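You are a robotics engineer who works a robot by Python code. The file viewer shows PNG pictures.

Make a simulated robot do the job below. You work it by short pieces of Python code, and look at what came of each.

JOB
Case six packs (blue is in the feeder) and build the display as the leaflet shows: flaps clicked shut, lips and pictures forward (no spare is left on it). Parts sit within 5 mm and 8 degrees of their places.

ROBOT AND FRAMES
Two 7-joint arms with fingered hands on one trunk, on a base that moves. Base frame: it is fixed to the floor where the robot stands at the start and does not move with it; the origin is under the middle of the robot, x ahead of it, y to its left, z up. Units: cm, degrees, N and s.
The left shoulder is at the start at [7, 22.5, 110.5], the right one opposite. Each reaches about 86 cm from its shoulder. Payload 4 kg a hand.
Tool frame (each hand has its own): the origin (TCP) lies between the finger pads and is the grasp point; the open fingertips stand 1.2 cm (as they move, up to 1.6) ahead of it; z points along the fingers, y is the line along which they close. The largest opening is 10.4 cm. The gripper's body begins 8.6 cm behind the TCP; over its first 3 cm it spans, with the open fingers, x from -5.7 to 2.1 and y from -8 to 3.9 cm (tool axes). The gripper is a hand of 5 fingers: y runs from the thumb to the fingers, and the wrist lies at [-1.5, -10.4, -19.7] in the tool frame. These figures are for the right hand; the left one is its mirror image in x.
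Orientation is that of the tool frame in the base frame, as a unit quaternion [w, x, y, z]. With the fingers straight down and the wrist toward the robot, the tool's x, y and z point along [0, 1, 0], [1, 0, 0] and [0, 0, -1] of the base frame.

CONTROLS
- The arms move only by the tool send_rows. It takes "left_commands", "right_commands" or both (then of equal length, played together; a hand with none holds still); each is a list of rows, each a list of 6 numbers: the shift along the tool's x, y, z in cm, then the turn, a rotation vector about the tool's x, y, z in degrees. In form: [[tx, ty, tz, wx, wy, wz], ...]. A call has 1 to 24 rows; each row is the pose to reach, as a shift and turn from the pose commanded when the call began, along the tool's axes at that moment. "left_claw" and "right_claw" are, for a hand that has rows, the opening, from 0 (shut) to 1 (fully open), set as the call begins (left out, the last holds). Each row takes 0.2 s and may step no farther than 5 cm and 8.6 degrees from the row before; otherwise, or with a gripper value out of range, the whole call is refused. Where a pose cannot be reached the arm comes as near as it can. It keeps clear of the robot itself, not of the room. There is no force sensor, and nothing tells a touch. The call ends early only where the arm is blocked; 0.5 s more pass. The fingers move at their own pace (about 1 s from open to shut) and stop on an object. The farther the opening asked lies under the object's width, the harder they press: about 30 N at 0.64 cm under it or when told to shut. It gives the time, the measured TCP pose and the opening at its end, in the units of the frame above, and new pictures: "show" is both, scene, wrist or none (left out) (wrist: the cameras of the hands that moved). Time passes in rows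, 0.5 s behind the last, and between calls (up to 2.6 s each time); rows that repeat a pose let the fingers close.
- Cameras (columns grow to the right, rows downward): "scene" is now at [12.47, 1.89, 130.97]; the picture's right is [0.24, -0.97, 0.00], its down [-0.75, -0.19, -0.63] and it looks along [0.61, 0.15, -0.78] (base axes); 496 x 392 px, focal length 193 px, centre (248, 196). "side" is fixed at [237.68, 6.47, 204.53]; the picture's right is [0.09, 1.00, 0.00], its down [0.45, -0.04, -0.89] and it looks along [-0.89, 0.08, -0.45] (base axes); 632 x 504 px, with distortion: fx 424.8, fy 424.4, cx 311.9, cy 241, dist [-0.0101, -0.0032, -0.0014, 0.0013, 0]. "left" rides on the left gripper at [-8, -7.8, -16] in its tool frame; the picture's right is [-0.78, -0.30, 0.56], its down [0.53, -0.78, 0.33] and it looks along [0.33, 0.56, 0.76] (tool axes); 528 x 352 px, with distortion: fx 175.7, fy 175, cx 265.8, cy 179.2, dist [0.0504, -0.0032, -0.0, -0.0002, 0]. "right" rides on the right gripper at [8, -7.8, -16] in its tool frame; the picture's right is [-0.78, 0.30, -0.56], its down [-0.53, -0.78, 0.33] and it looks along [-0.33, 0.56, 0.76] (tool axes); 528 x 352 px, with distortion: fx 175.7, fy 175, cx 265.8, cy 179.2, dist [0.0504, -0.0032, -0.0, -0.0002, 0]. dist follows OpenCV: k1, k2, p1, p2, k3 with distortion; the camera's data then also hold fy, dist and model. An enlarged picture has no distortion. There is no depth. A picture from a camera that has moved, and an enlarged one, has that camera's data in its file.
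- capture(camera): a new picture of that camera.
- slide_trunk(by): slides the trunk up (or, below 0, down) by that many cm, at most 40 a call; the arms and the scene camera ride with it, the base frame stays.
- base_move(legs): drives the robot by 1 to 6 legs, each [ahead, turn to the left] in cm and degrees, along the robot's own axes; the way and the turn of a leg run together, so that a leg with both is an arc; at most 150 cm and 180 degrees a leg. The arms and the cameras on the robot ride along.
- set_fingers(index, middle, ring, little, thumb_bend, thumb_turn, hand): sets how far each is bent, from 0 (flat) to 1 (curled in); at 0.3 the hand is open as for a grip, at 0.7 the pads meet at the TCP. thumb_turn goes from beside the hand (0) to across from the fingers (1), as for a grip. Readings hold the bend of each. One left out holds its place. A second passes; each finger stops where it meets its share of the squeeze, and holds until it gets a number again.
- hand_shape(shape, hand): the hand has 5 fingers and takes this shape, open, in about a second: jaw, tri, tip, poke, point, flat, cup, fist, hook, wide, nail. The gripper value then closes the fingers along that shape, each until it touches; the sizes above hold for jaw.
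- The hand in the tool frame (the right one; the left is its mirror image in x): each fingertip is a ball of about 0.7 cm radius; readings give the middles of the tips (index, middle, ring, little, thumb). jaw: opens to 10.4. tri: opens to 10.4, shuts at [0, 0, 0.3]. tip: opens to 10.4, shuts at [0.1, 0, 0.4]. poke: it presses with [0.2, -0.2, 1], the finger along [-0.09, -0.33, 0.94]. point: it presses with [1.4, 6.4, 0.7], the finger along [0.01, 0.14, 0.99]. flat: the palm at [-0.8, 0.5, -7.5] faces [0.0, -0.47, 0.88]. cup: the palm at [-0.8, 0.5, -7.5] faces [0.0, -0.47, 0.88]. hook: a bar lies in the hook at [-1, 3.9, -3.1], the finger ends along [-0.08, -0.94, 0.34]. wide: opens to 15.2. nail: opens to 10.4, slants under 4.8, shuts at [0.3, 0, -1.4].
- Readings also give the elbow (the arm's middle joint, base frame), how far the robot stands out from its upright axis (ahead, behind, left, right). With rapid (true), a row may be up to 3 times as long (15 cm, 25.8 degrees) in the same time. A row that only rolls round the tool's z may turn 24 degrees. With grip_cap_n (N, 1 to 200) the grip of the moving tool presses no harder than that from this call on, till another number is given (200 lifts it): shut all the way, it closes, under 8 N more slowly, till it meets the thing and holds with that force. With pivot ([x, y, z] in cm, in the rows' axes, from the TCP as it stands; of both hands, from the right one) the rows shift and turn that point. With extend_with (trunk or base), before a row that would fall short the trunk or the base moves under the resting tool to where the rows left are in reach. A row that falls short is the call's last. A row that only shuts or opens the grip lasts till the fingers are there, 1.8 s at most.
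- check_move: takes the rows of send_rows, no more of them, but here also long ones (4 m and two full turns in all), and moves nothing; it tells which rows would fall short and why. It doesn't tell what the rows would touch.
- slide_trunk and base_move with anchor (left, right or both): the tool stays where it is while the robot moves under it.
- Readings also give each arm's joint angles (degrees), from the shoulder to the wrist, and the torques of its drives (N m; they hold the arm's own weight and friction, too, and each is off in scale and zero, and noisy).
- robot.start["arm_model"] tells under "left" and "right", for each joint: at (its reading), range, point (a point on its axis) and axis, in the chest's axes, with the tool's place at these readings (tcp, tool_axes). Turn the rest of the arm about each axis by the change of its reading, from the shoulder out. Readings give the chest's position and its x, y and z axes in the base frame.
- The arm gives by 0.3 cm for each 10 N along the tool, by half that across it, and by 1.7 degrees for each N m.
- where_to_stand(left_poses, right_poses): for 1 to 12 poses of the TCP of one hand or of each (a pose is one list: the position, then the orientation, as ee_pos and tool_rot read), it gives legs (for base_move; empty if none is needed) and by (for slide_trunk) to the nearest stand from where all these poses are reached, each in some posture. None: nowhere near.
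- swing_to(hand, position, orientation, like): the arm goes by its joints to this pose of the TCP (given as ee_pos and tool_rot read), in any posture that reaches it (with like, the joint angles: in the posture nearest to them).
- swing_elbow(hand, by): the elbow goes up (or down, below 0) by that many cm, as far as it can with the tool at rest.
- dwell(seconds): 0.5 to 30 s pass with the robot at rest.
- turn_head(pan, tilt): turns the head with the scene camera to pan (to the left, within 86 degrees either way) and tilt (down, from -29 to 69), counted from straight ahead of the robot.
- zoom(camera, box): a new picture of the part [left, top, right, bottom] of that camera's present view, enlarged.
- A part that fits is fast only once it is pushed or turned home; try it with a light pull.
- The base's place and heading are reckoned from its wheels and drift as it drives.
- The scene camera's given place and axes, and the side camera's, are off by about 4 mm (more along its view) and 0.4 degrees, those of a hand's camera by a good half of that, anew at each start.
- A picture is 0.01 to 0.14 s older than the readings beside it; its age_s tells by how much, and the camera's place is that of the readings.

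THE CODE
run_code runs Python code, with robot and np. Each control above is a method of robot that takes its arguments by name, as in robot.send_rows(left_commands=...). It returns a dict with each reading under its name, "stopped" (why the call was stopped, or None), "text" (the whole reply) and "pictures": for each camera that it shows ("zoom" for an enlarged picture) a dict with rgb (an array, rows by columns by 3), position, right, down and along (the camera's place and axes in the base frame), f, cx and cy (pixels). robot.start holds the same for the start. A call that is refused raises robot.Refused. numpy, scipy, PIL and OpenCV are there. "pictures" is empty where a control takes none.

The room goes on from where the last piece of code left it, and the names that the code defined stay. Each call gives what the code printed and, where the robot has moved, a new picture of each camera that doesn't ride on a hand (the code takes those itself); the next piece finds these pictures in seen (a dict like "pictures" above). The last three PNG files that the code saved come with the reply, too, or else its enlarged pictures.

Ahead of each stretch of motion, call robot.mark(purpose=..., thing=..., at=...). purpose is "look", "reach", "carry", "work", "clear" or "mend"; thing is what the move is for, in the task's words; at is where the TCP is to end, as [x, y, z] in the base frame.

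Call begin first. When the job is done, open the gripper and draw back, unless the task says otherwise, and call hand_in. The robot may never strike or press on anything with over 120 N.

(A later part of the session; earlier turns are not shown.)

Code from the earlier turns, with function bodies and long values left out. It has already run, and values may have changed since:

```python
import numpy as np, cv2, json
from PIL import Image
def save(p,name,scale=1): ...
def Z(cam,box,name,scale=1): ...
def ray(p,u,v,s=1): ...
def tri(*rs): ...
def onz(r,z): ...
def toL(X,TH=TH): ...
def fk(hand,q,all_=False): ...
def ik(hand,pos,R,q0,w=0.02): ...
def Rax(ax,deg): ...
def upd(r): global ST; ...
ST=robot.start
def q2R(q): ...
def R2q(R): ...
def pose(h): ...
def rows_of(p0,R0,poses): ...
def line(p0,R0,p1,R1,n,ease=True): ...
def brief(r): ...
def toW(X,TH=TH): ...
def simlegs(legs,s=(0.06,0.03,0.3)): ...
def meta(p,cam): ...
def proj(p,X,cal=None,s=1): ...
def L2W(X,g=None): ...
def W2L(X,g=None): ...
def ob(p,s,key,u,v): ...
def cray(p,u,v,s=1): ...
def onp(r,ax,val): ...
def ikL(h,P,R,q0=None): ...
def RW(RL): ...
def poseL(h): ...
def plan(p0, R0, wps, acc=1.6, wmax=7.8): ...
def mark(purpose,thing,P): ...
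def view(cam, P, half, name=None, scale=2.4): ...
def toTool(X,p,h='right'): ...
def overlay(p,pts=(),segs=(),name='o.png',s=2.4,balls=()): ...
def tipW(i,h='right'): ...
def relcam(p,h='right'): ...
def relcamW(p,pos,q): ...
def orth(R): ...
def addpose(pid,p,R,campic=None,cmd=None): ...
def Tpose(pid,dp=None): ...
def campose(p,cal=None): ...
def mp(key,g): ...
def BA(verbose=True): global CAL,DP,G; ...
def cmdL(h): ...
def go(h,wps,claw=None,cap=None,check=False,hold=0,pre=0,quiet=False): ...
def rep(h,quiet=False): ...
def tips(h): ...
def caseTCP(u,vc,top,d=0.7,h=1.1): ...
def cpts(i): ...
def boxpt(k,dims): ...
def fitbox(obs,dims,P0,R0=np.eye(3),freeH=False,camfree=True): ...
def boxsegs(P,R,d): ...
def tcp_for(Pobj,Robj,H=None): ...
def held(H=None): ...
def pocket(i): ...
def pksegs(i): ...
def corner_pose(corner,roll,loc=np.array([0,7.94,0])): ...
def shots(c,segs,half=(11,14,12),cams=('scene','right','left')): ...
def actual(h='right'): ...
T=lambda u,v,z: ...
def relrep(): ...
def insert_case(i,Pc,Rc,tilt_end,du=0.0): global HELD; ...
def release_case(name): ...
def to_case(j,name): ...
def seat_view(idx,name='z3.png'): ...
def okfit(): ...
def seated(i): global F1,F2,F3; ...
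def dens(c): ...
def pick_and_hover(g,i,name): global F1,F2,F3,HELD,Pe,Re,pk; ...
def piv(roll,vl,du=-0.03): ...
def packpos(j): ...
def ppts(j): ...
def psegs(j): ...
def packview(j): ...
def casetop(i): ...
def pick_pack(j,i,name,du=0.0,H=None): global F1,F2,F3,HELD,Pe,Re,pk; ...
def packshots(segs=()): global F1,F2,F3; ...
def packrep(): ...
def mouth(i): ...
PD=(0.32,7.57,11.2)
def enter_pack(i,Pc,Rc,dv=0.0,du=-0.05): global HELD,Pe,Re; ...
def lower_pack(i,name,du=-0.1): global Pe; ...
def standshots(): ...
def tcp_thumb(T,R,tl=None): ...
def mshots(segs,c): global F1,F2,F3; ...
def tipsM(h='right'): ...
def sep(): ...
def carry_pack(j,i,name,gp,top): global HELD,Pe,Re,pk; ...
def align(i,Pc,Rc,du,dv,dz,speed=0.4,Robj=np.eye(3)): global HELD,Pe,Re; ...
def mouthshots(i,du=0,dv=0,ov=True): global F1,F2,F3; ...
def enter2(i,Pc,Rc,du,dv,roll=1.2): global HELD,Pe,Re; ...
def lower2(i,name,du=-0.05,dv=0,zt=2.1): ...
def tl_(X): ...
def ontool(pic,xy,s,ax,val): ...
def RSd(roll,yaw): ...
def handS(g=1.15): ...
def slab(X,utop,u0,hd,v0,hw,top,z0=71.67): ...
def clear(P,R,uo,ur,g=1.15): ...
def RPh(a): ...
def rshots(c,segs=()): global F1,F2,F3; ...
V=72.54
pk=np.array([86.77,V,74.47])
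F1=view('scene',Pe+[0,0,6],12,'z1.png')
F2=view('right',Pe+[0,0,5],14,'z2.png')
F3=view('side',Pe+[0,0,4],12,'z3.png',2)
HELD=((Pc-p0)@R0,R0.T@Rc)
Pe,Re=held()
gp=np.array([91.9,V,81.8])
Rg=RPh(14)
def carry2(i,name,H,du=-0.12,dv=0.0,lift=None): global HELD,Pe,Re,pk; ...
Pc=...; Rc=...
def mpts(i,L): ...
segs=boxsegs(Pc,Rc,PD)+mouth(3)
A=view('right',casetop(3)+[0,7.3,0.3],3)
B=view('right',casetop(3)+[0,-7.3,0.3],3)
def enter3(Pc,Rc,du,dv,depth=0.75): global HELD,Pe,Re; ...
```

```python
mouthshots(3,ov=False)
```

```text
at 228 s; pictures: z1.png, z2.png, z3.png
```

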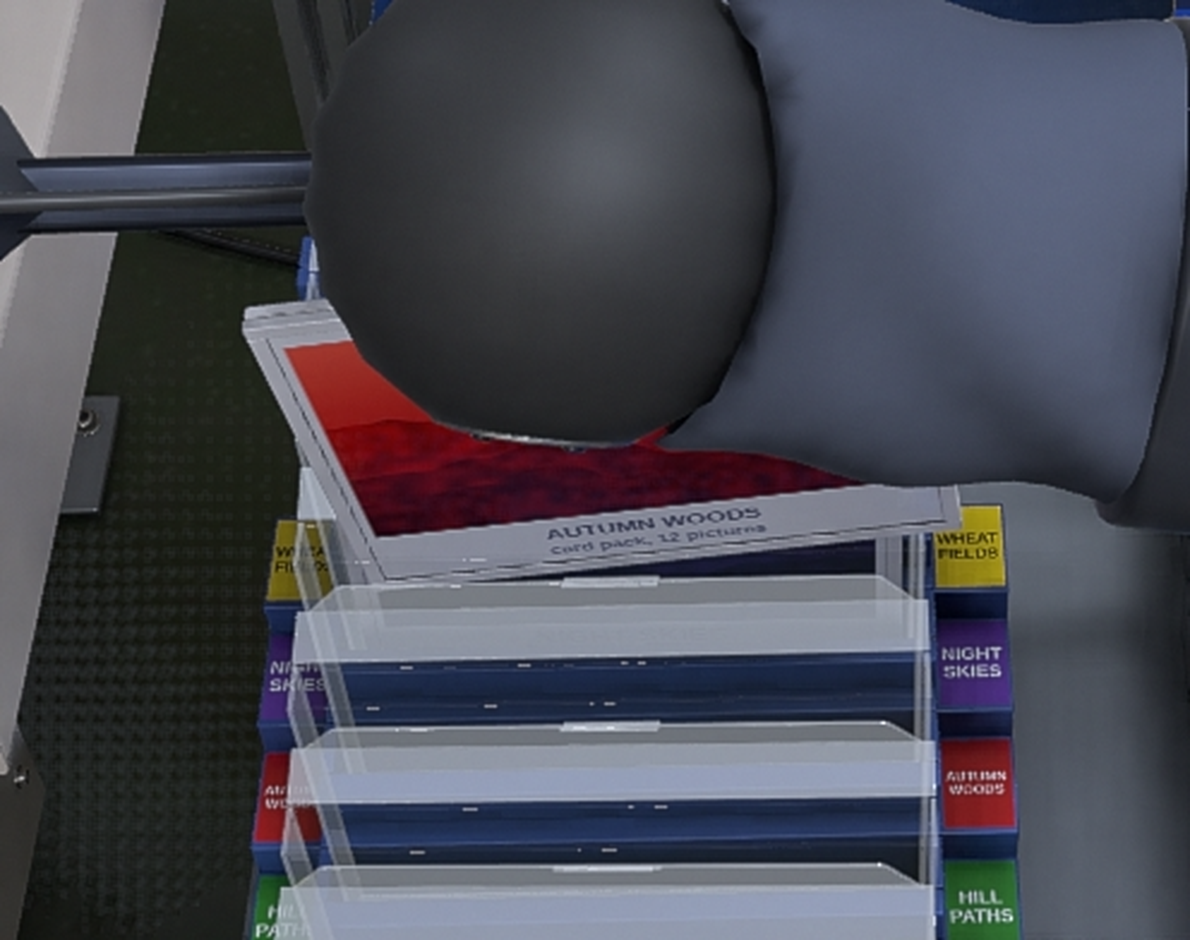

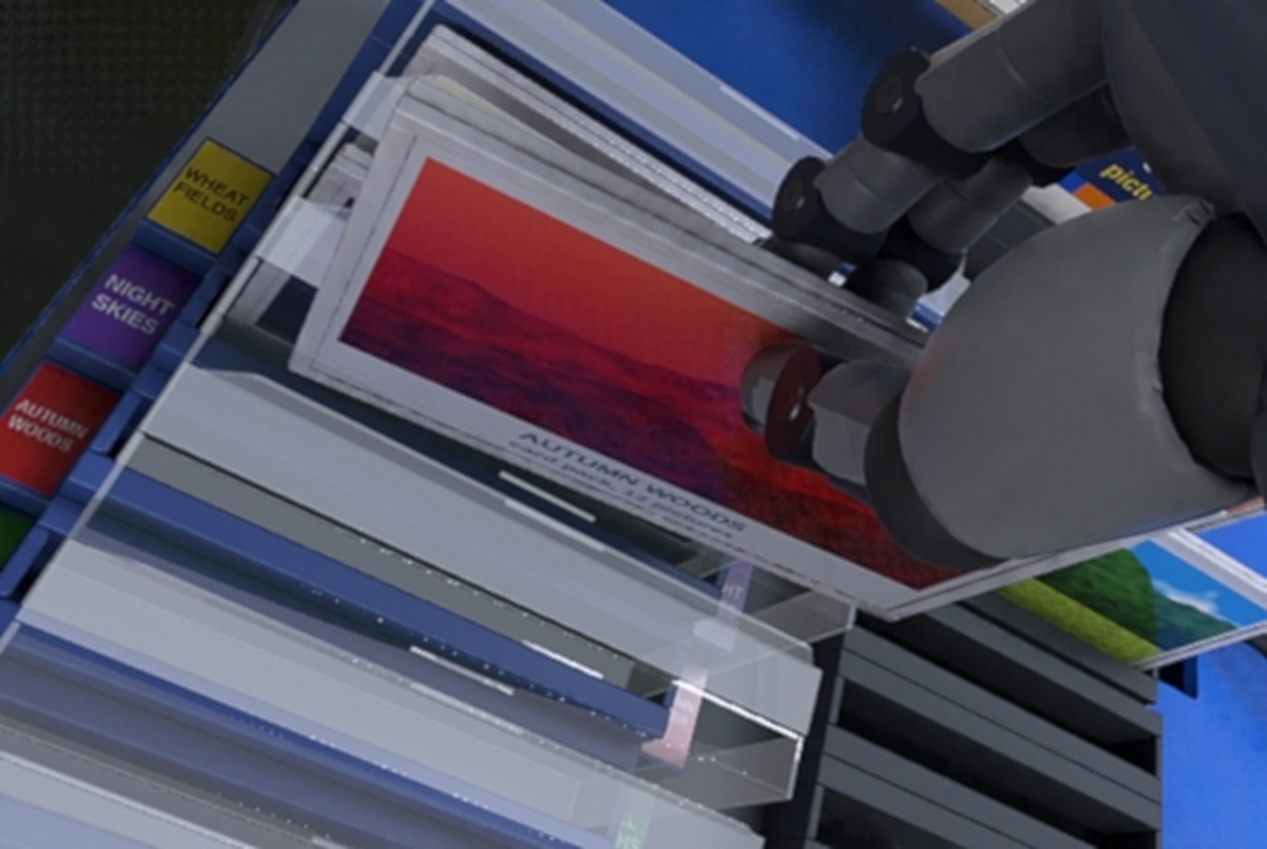

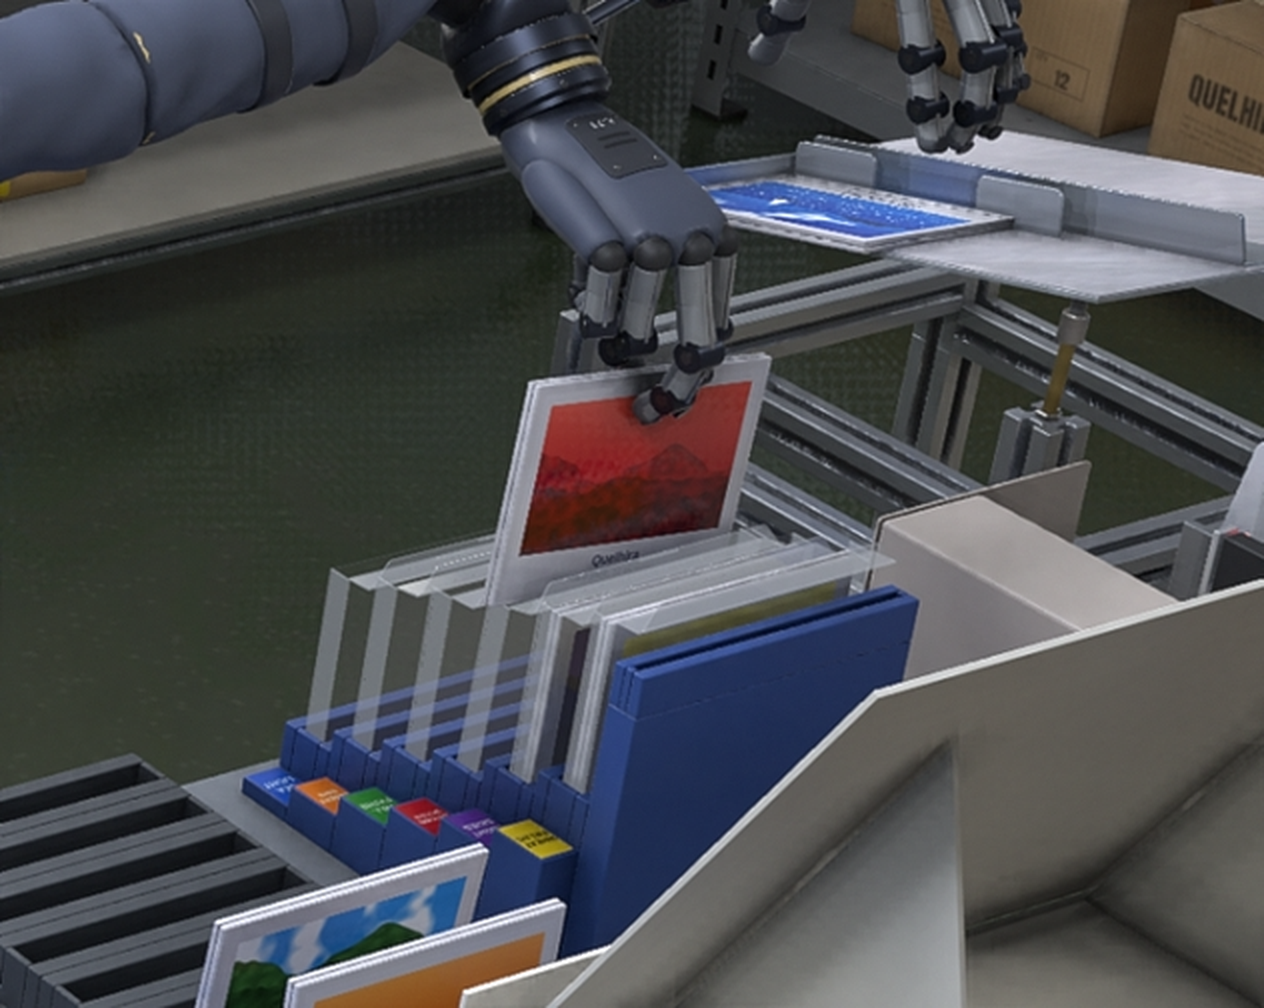

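```python
A=view('right',casetop(3)+[0,7,0],3,'z1.png'); B=view('right',casetop(3)+[0,-7.3,0.3],3,'z2.png'); C=view('left',casetop(3)+[0,0,0],9,'z3.png')
for n in('z1.png','z2.png','z3.png'): Image.open(n).point(lambda x:255*(x/255)**0.7).save(n)
```

```text
at 228 s; pictures: z1.png, z2.png, z3.png
```

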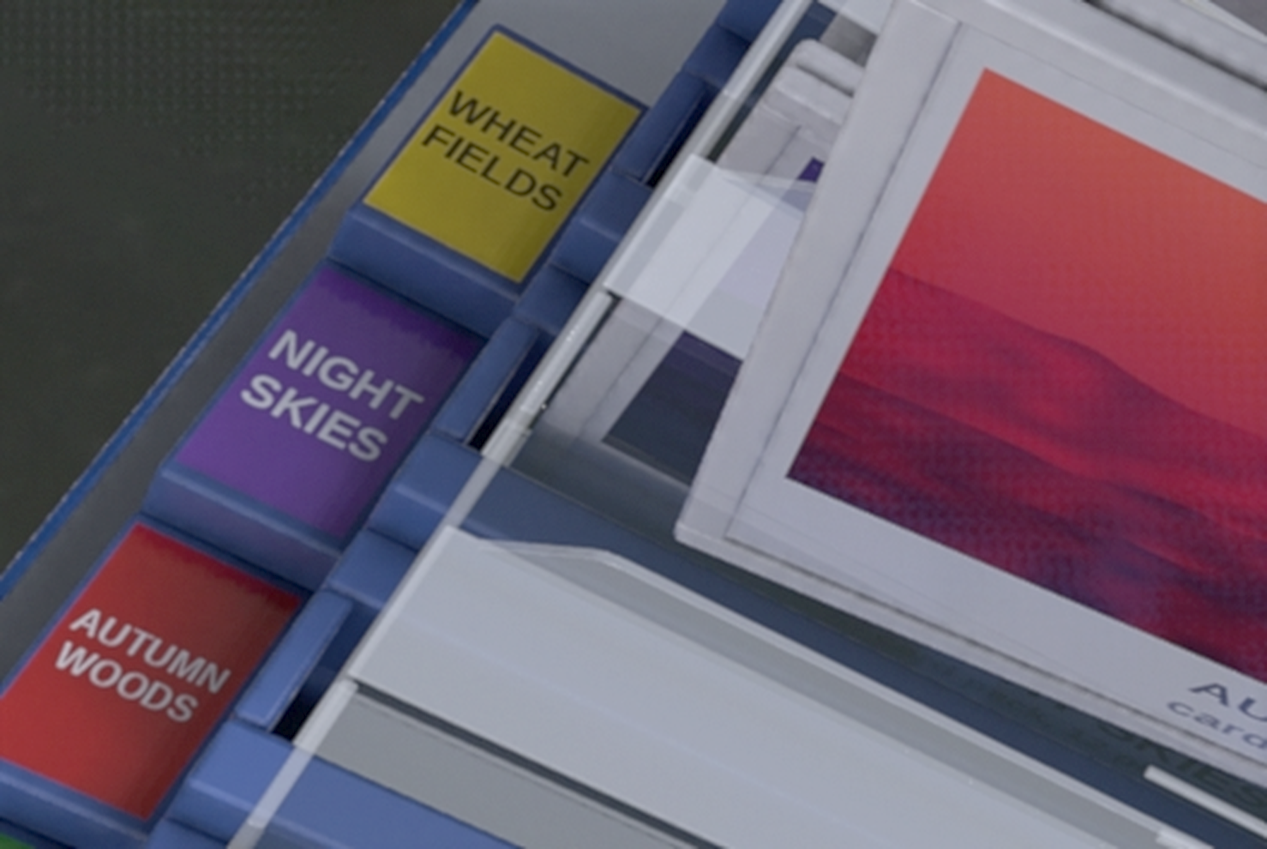

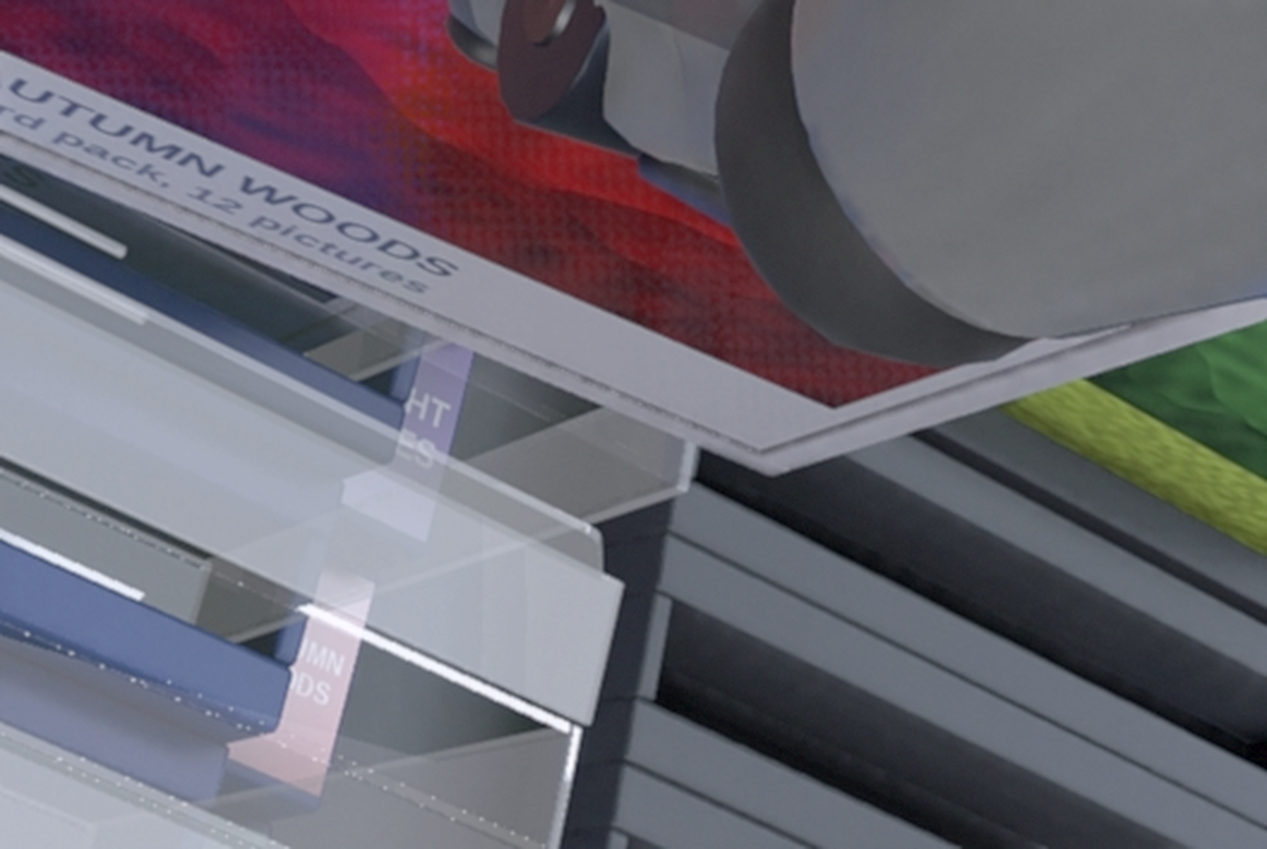

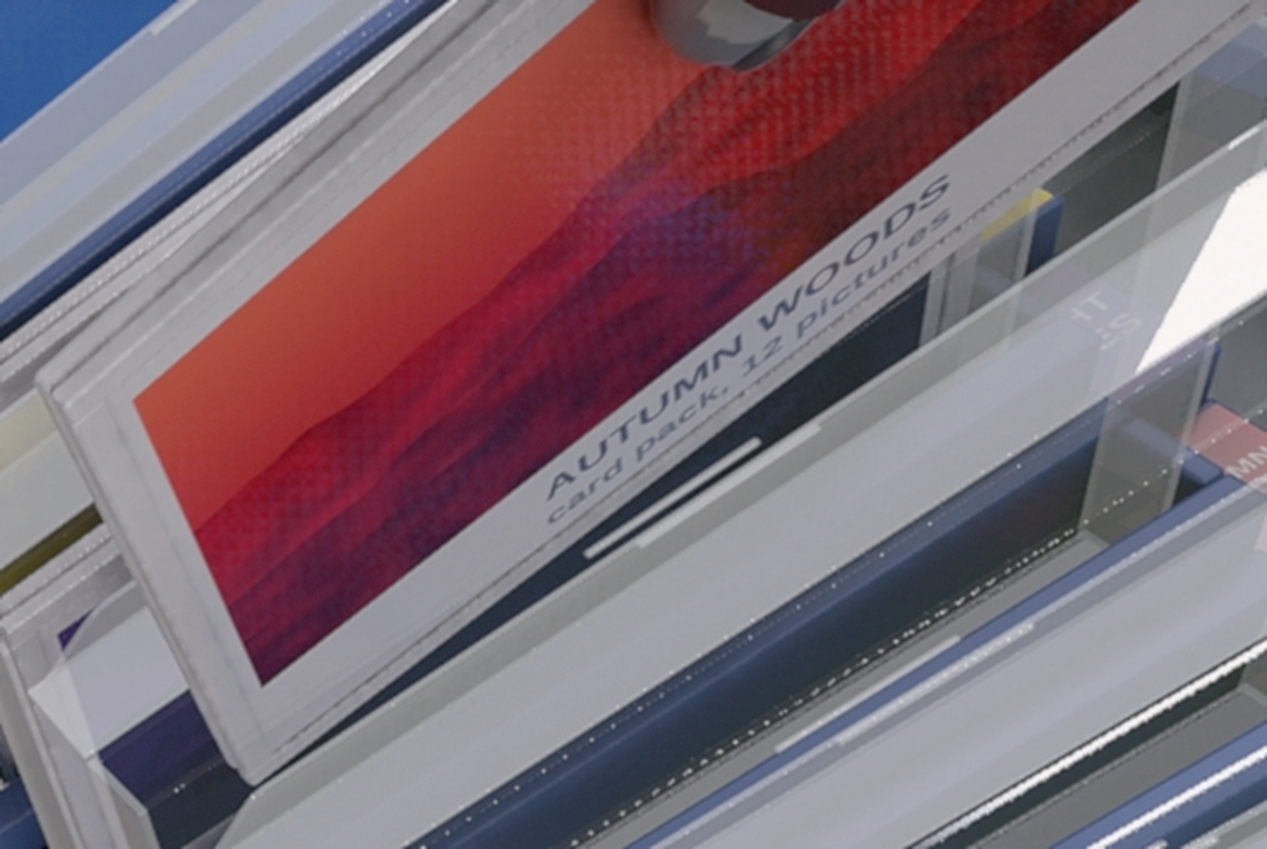

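```python
Pc,Rc=fitbox([(F1,2.4,{'tBL':(245,308),'tFL':(242,329),'bFR':(962,527)}),
 (F2,2.4,{'tBL':(410,77),'tFL':(392,110),'bFL':(289,369),'bFR':(887,621)}),
 (F3,2,{'tBR':(537,383),'tFR':(528,380),'tBL':(771,354),'bBR':(493,605)})],PD,Pe); packrep()
for k in ['bFL','bBL','bFR','bBR']: print(k,Pc+Rc@boxpt(k,PD)-pk)
mpts(3,[('FL',A,(528,420)),('BL',A,(603,293)),('FR',B,(689,490)),('front R',B,(470,380)),('front L',A,(800,553))])
mpts(2,[('BL',A,(345,683)),('BR',B,(580,728))])
```

```text
bottom [71.02 96.33 87.26] rot [-6.97 -4.    1.16] H 11.2 sd [  0.05   0.03   0.03   0.16   0.29   0.22 100.  ] res [0, -1, 0, 0, 0, 0, 1, 0, 0, 1, -1, -1, 0, 0, 1, 0, 0, -1, 0, 0, -1, 0]
euler [-7.02 -3.92  1.4 ] corners rel mouth [ 0.24  6.05 -1.63] [ 0.48 -8.98  0.22] top [-0.43 -0.11 10.38]
bFL [-0.08  6.04 -1.65]
bBL [ 0.56  6.06 -1.61]
bFR [ 0.16 -8.98  0.19]
bBR [ 0.8  -8.97  0.24]
FL [-0.33  7.67]
BL [1.05 7.75]
FR [-0.2  -8.27]
front R [-0.21 -5.27]
front L [-0.29  5.06]
BL [0.73 7.7 ]
BR [ 0.77 -8.26]
at 228 s; pictures: none, as the robot has not moved
```

```python
p0,R0=cmdL('right'); HELD=((Pc-p0)@R0,R0.T@Rc)
mark('mend','red pack',p0+[0,0,-0.5])
PA,RA=tcp_for(Pc+[-0.1,0.1,0.2],Rc)
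PB,RB=tcp_for(pk+[-0.15,0.0,-0.33],Rax('x',-4)@Rax('y',-0.8)); PC,RC=tcp_for(pk+[-0.15,-0.05,-1.3],Rax('x',-0.7)@Rax('y',-0.5))
print(PA,PB,PC)
go('right',[(PA,RA,0.25),(PB,RB,0.35),(PC,RC,0.35)]); print(sep())
Pe,Re=held(); segs=boxsegs(Pe,Re,PD)
for cam,h,n in(('scene',12,'z1.png'),('right',13,'z2.png')): overlay(view(cam,Pe+[0,0,2.5],h),segs=segs,name=n)
```

```text
[70.35 97.6  97.56] [70.52 98.44 97.8 ] [70.57 97.81 96.85]
t=230.3 right cmd [70.57 97.81 96.85] err [ 0.12  0.09 -0.07 -0.37  0.45  0.07] gap 0.17 q [66, 12, -78, 101, 26, -89, 84] chest 123.15
(np.float64(1.7), [[0.93, 0.66, 0.46], [-0.81, 0.8, 0.4], [-0.05, -0.97, 0.3]])
at 230 s; pictures: scene, side, z1.png, z2.png
```

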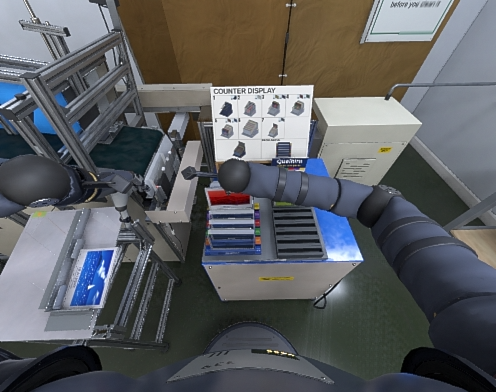

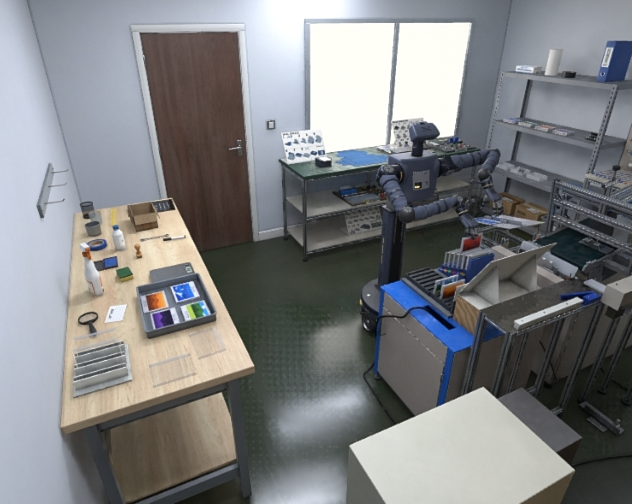

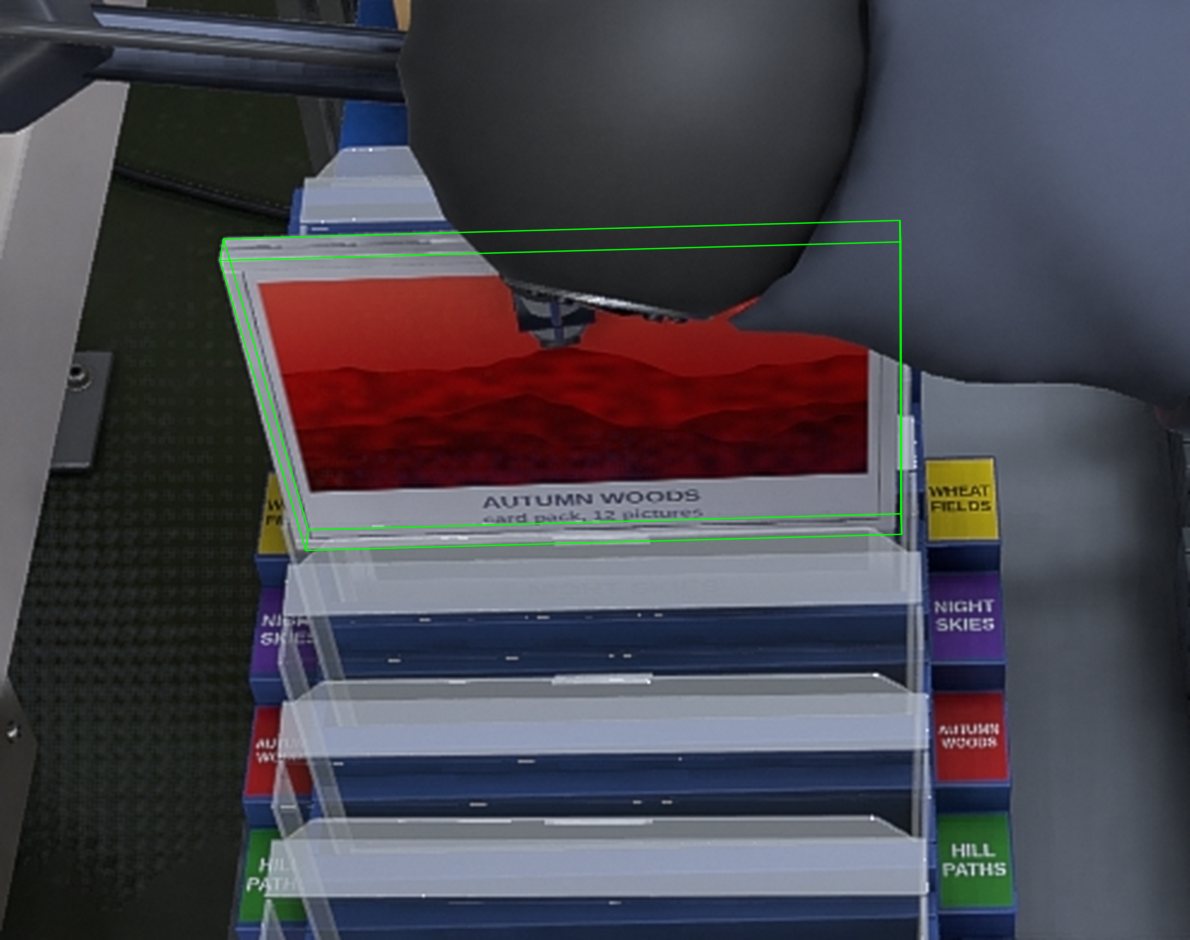

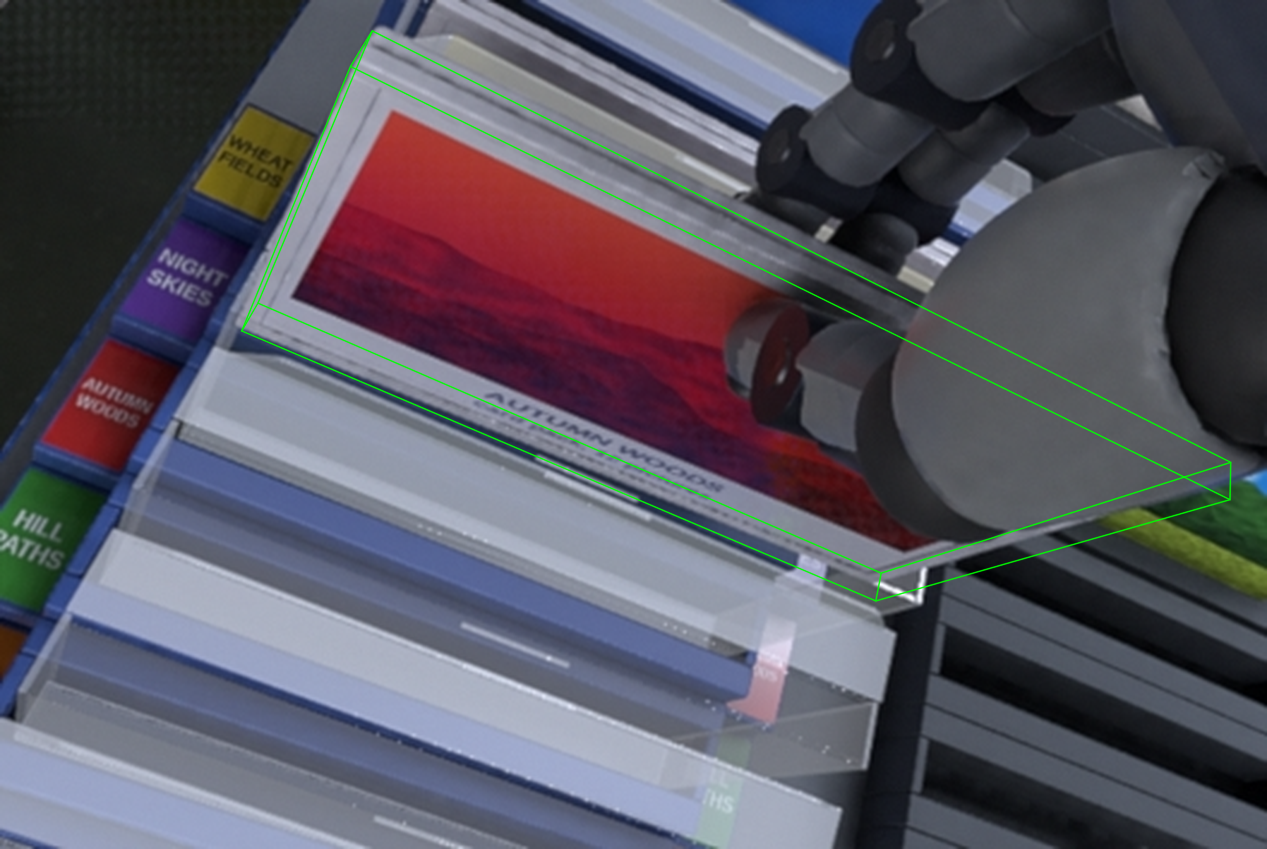

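```python
mark('carry','red pack',casetop(3)+[0,0,2.2])
lower2(3,'red pack',du=-0.05,dv=-0.15,zt=2.2); standshots()
```

```text
t=231.9 right cmd [70.52 97.66 90.17] err [ 0.08  0.09 -0.23 -0.46  0.4  -0.03] gap 0.17 q [60, 12, -83, 97, 19, -82, 86] chest 123.09
t=234.4 right cmd [70.52 97.66 93.17] err [ 0.09  0.21 -0.27 -0.46  0.39  0.07] gap 1.1 q [62, 12, -80, 99, 22, -86, 84] chest 123.09
at 234 s; pictures: scene, side, z1.png, z2.png, z3.png
```

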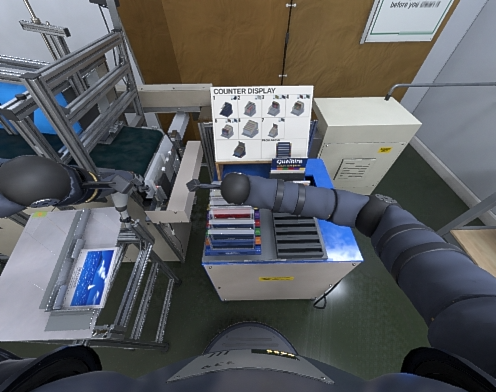

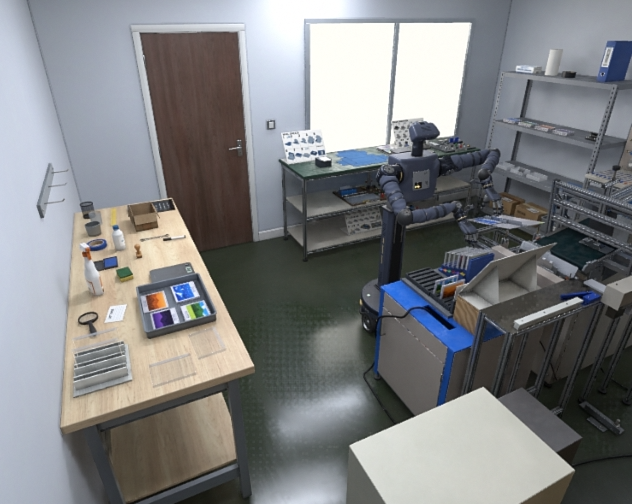

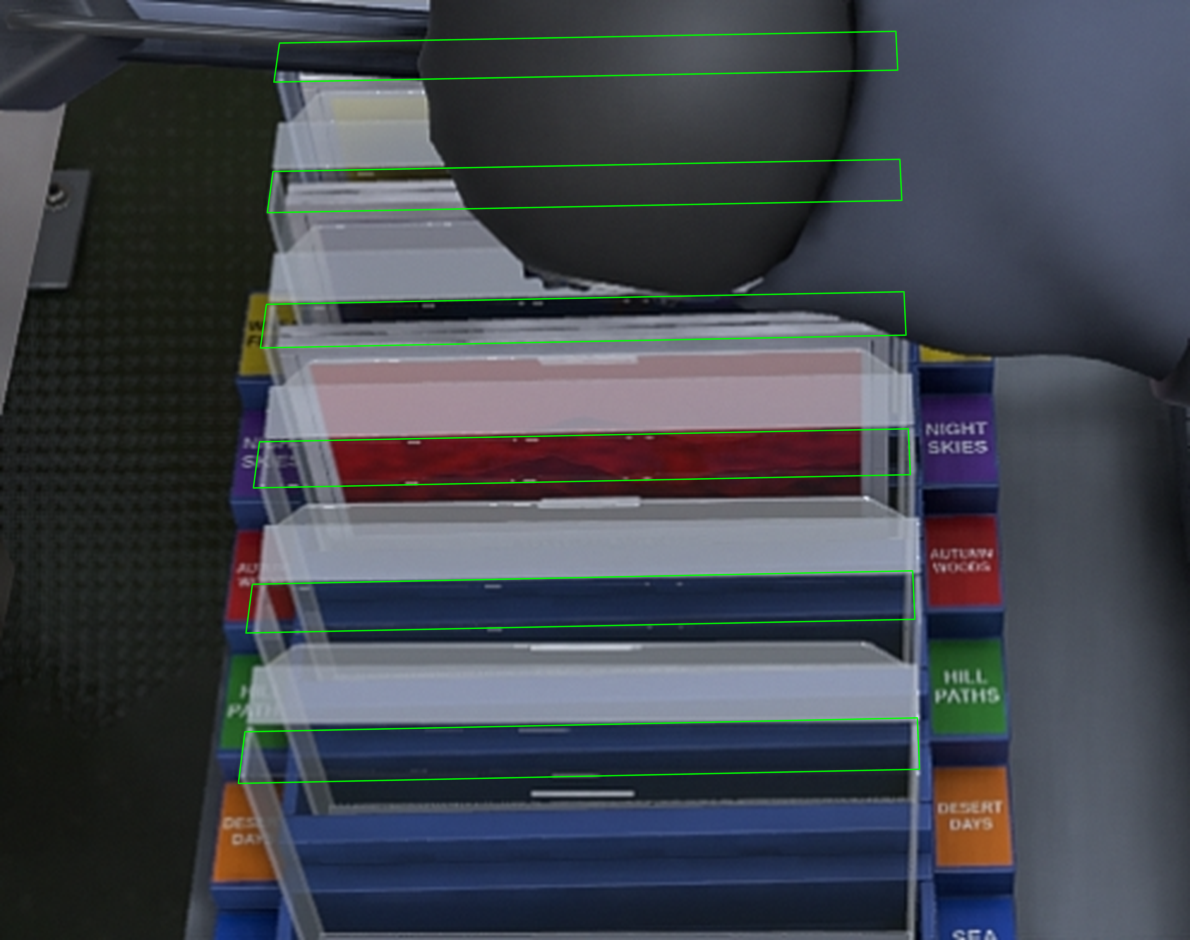

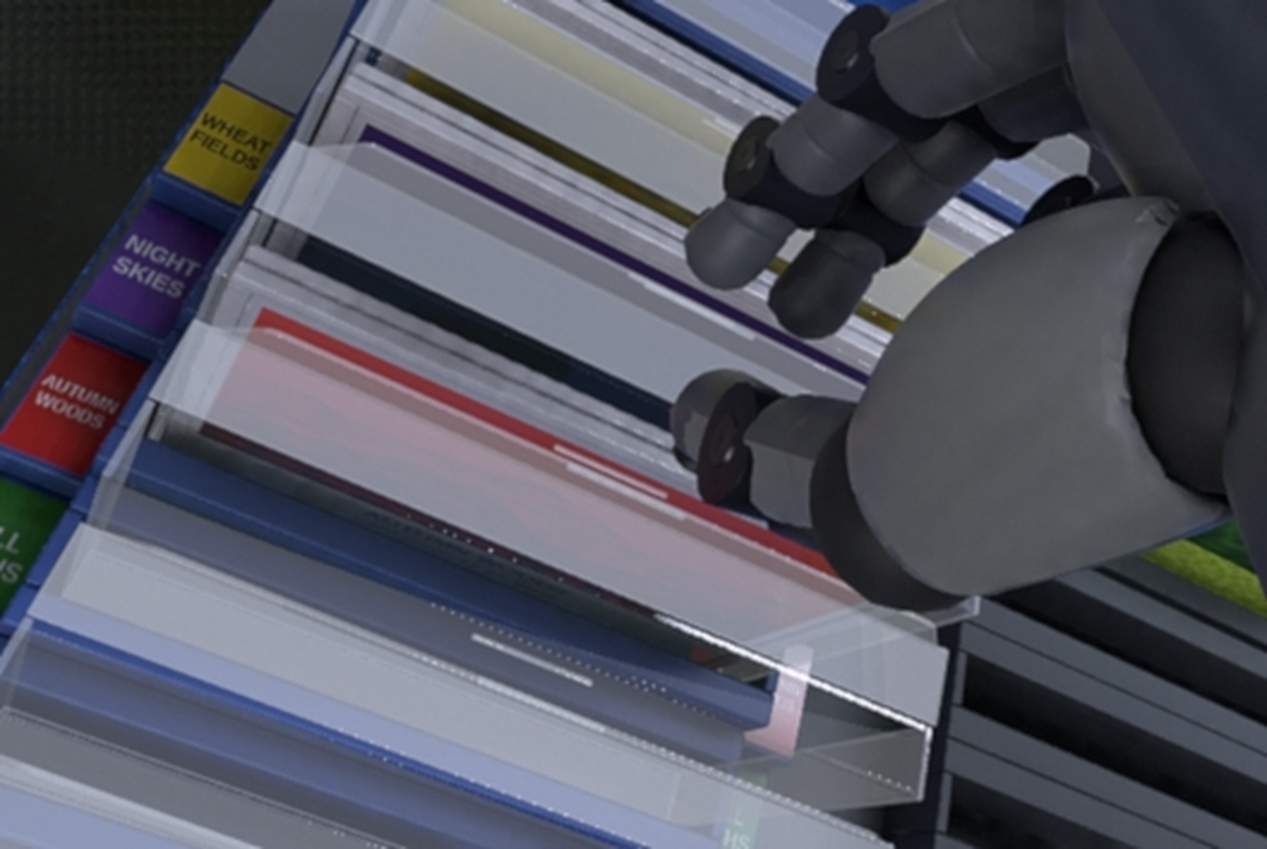

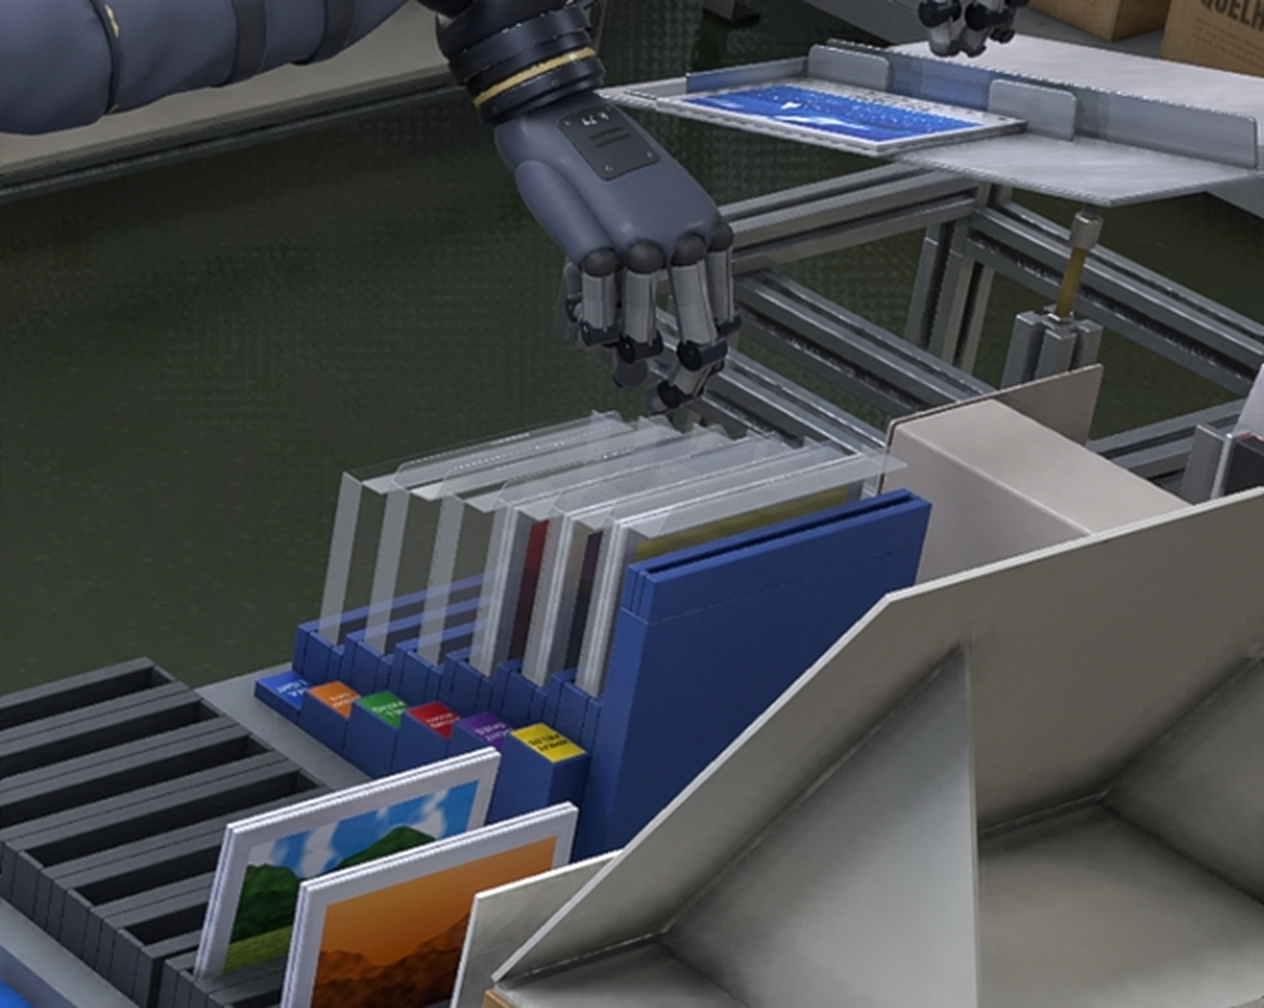

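```python
mark('reach','green pack',[80.7,V,81.85])
P=np.array([81.35,V,84.2]); R4=RPh(4)
wps=[(np.array([74,85,93.2]),R4,4,3),(P+[0,0,5.5],R4,4,2.5),(P,R4,1.5)]
if go('right',wps,check=True): go('right',wps,claw=0.15)
print(tipsM()[[0,1,4]],sep())
rshots(np.array([81.5,72.5,83]),[(a+[0.83,0,0],b+[0.83,0,0]) for a,b in psegs(0)])
```

```text
13 rows; every row is in reach
t=237.4 right cmd [81.35 72.54 84.2 ] err [ 0.12  0.1   0.04 -0.2   0.08  0.16] gap 1.47 q [60, 36, -79, 82, 32, -53, 59] chest 123.1
[[83.02 73.53 83.91]
 [82.99 71.79 83.93]
 [79.96 72.6  83.86]] (np.float64(3.04), [[0.89, 1.52, 0.43], [-0.85, 1.49, 0.42], [-0.03, -1.54, 0.28]])
Traceback (most recent call last):
  File "code119", line 6, in <module>
    rshots(np.array([81.5,72.5,83]),[(a+[0.83,0,0],b+[0.83,0,0]) for a,b in psegs(0)])
    ~~~~~~^^^^^^^^^^^^^^^^^^^^^^^^^^^^^^^^^^^^^^^^^^^^^^^^^^^^^^^^^^^^^^^^^^^^^^^^^^^^
  File "code100", line 12, in rshots
    overlay(F1,segs=segs,balls=b,name='z1.png'); overlay(F2,segs=segs,balls=b,name='z2.png'); overlay(F3,segs=segs,balls=b,name='z3.png',s=2)
    ~~~~~~~^^^^^^^^^^^^^^^^^^^^^^^^^^^^^^^^^^^^
  File "code18", line 11, in overlay
    c=proj(p,L2W([a,b]),s=s); cv2.line(im,tuple((c[0]*16).astype(int)),tuple((c[1]*16).astype(int)),(0,255,0),1,cv2.LINE_AA,4)
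             ~~~^^^^^^^
  File "code15", line 21, in L2W
    g=g or G; return np.asarray(X,float)@Rax('z',g['psi']).T
                     ~~~~~~~~~~~~~~~~~~~^~~~~~~~~~~~~~~~~~~~
ValueError: matmul: Input operand 1 has a mismatch in its core dimension 0, with gufunc signature (n?,k),(k,m?)->(n?,m?) (size 3 is different from 6)
at 237 s; pictures: scene, side, 681_zoom.png, 683_zoom.png, 685_zoom.png
```

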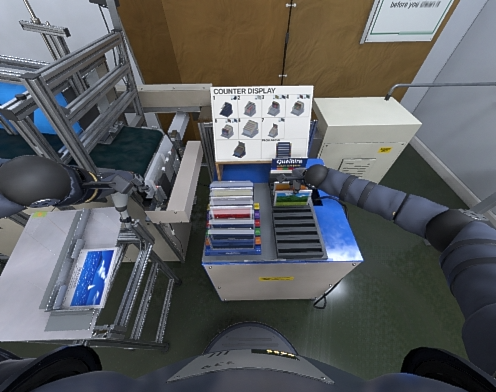

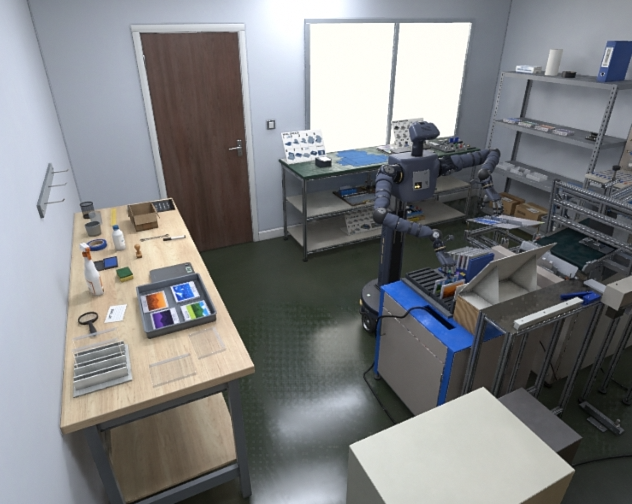

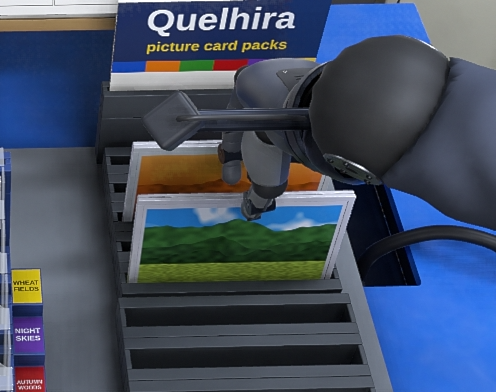

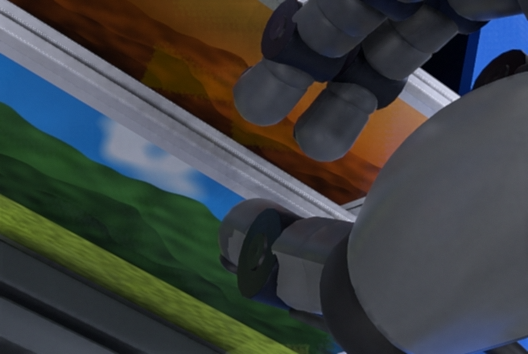

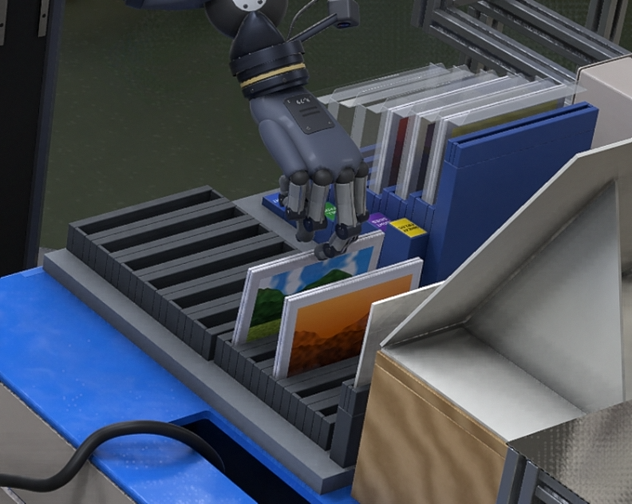

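```python
def grip_pack(gp,Rg,via=None):
    go('right',([(via,Rg,0.6,0.3)] if via is not None else [])+[(gp,Rg,0.6)],quiet=True)
    go('right',[],claw=0,cap=14,hold=3); t=tipsM(); print(t[[0,1,4]],sep())
    return (t[0,0]+t[1,0])/4+t[4,0]/2, t[4,2]
def carry3(i,name,H,du=-0.15,dv=0.0,roll=-3.5):
    global HELD,pk,Pe,Re
    HELD=H; pk=casetop(i); gp,Rg=cmdL('right')
    Pt,Rt=tcp_for(pk+[du-0.12,dv-0.4,1.25],Rax('x',roll)); print(Pt)
    mark('carry',name,Pt+[0,0,-9])
    zl=gp[2]+12.6
    wps=[(gp+[0,0,3.2],Rg,1.1),(np.array([gp[0]-0.5,gp[1],zl-4]),Rg,2.6,2.5),(np.array([Pt[0]+1.5,77,Pt[2]+1.5]),Rt,3.2,3),(Pt+[-0.2,0,1.9],Rt,3.2,1.2),(Pt,Rt,0.8)]
    if go('right',wps,check=True): go('right',wps,hold=1)
    print(sep())
    Pe,Re=held(); mouthshots(i,ov=False)
gp=np.array([80.65,V,81.85])
uc,zc=grip_pack(gp,R4,via=np.array([81.3,V,82.9])); tilt=np.degrees(np.arctan2(uc-80.77,zc-71.67)); print(uc,tilt)
if ST['right_finger_gap']>0.1: carry3(2,'green pack',((np.array([80.77,V,71.67])-gp)@R4,R4.T@Rax('y',tilt)),dv=-0.1)
```

```text
t=240.4 right cmd [80.65 72.54 81.85] err [ 0.1   0.03 -0.16 -0.16  0.24  0.01] gap 0.28 q [57, 36, -80, 81, 29, -52, 61] chest 123.1
[[81.45 73.49 81.29]
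 [81.44 71.76 81.33]
 [79.76 72.55 81.34]] (np.float64(1.68), [[0.92, 0.67, 0.44], [-0.81, 0.67, 0.41], [-0.02, -1.01, 0.28]])
80.60210507512022 -0.9942340329844586
[67.13 97.91 98.2 ]
20 rows; every row is in reach
t=244.8 right cmd [67.13 97.91 98.2 ] err [ 0.23  0.14 -0.31 -0.03  0.25 -0.09] gap 0.19 q [71, 7, -82, 101, 32, -100, 82] chest 123.07
(np.float64(1.66), [[0.92, 0.67, 0.44], [-0.82, 0.8, 0.34], [-0.02, -0.92, 0.35]])
at 245 s; pictures: scene, side, z1.png, z2.png, z3.png
```

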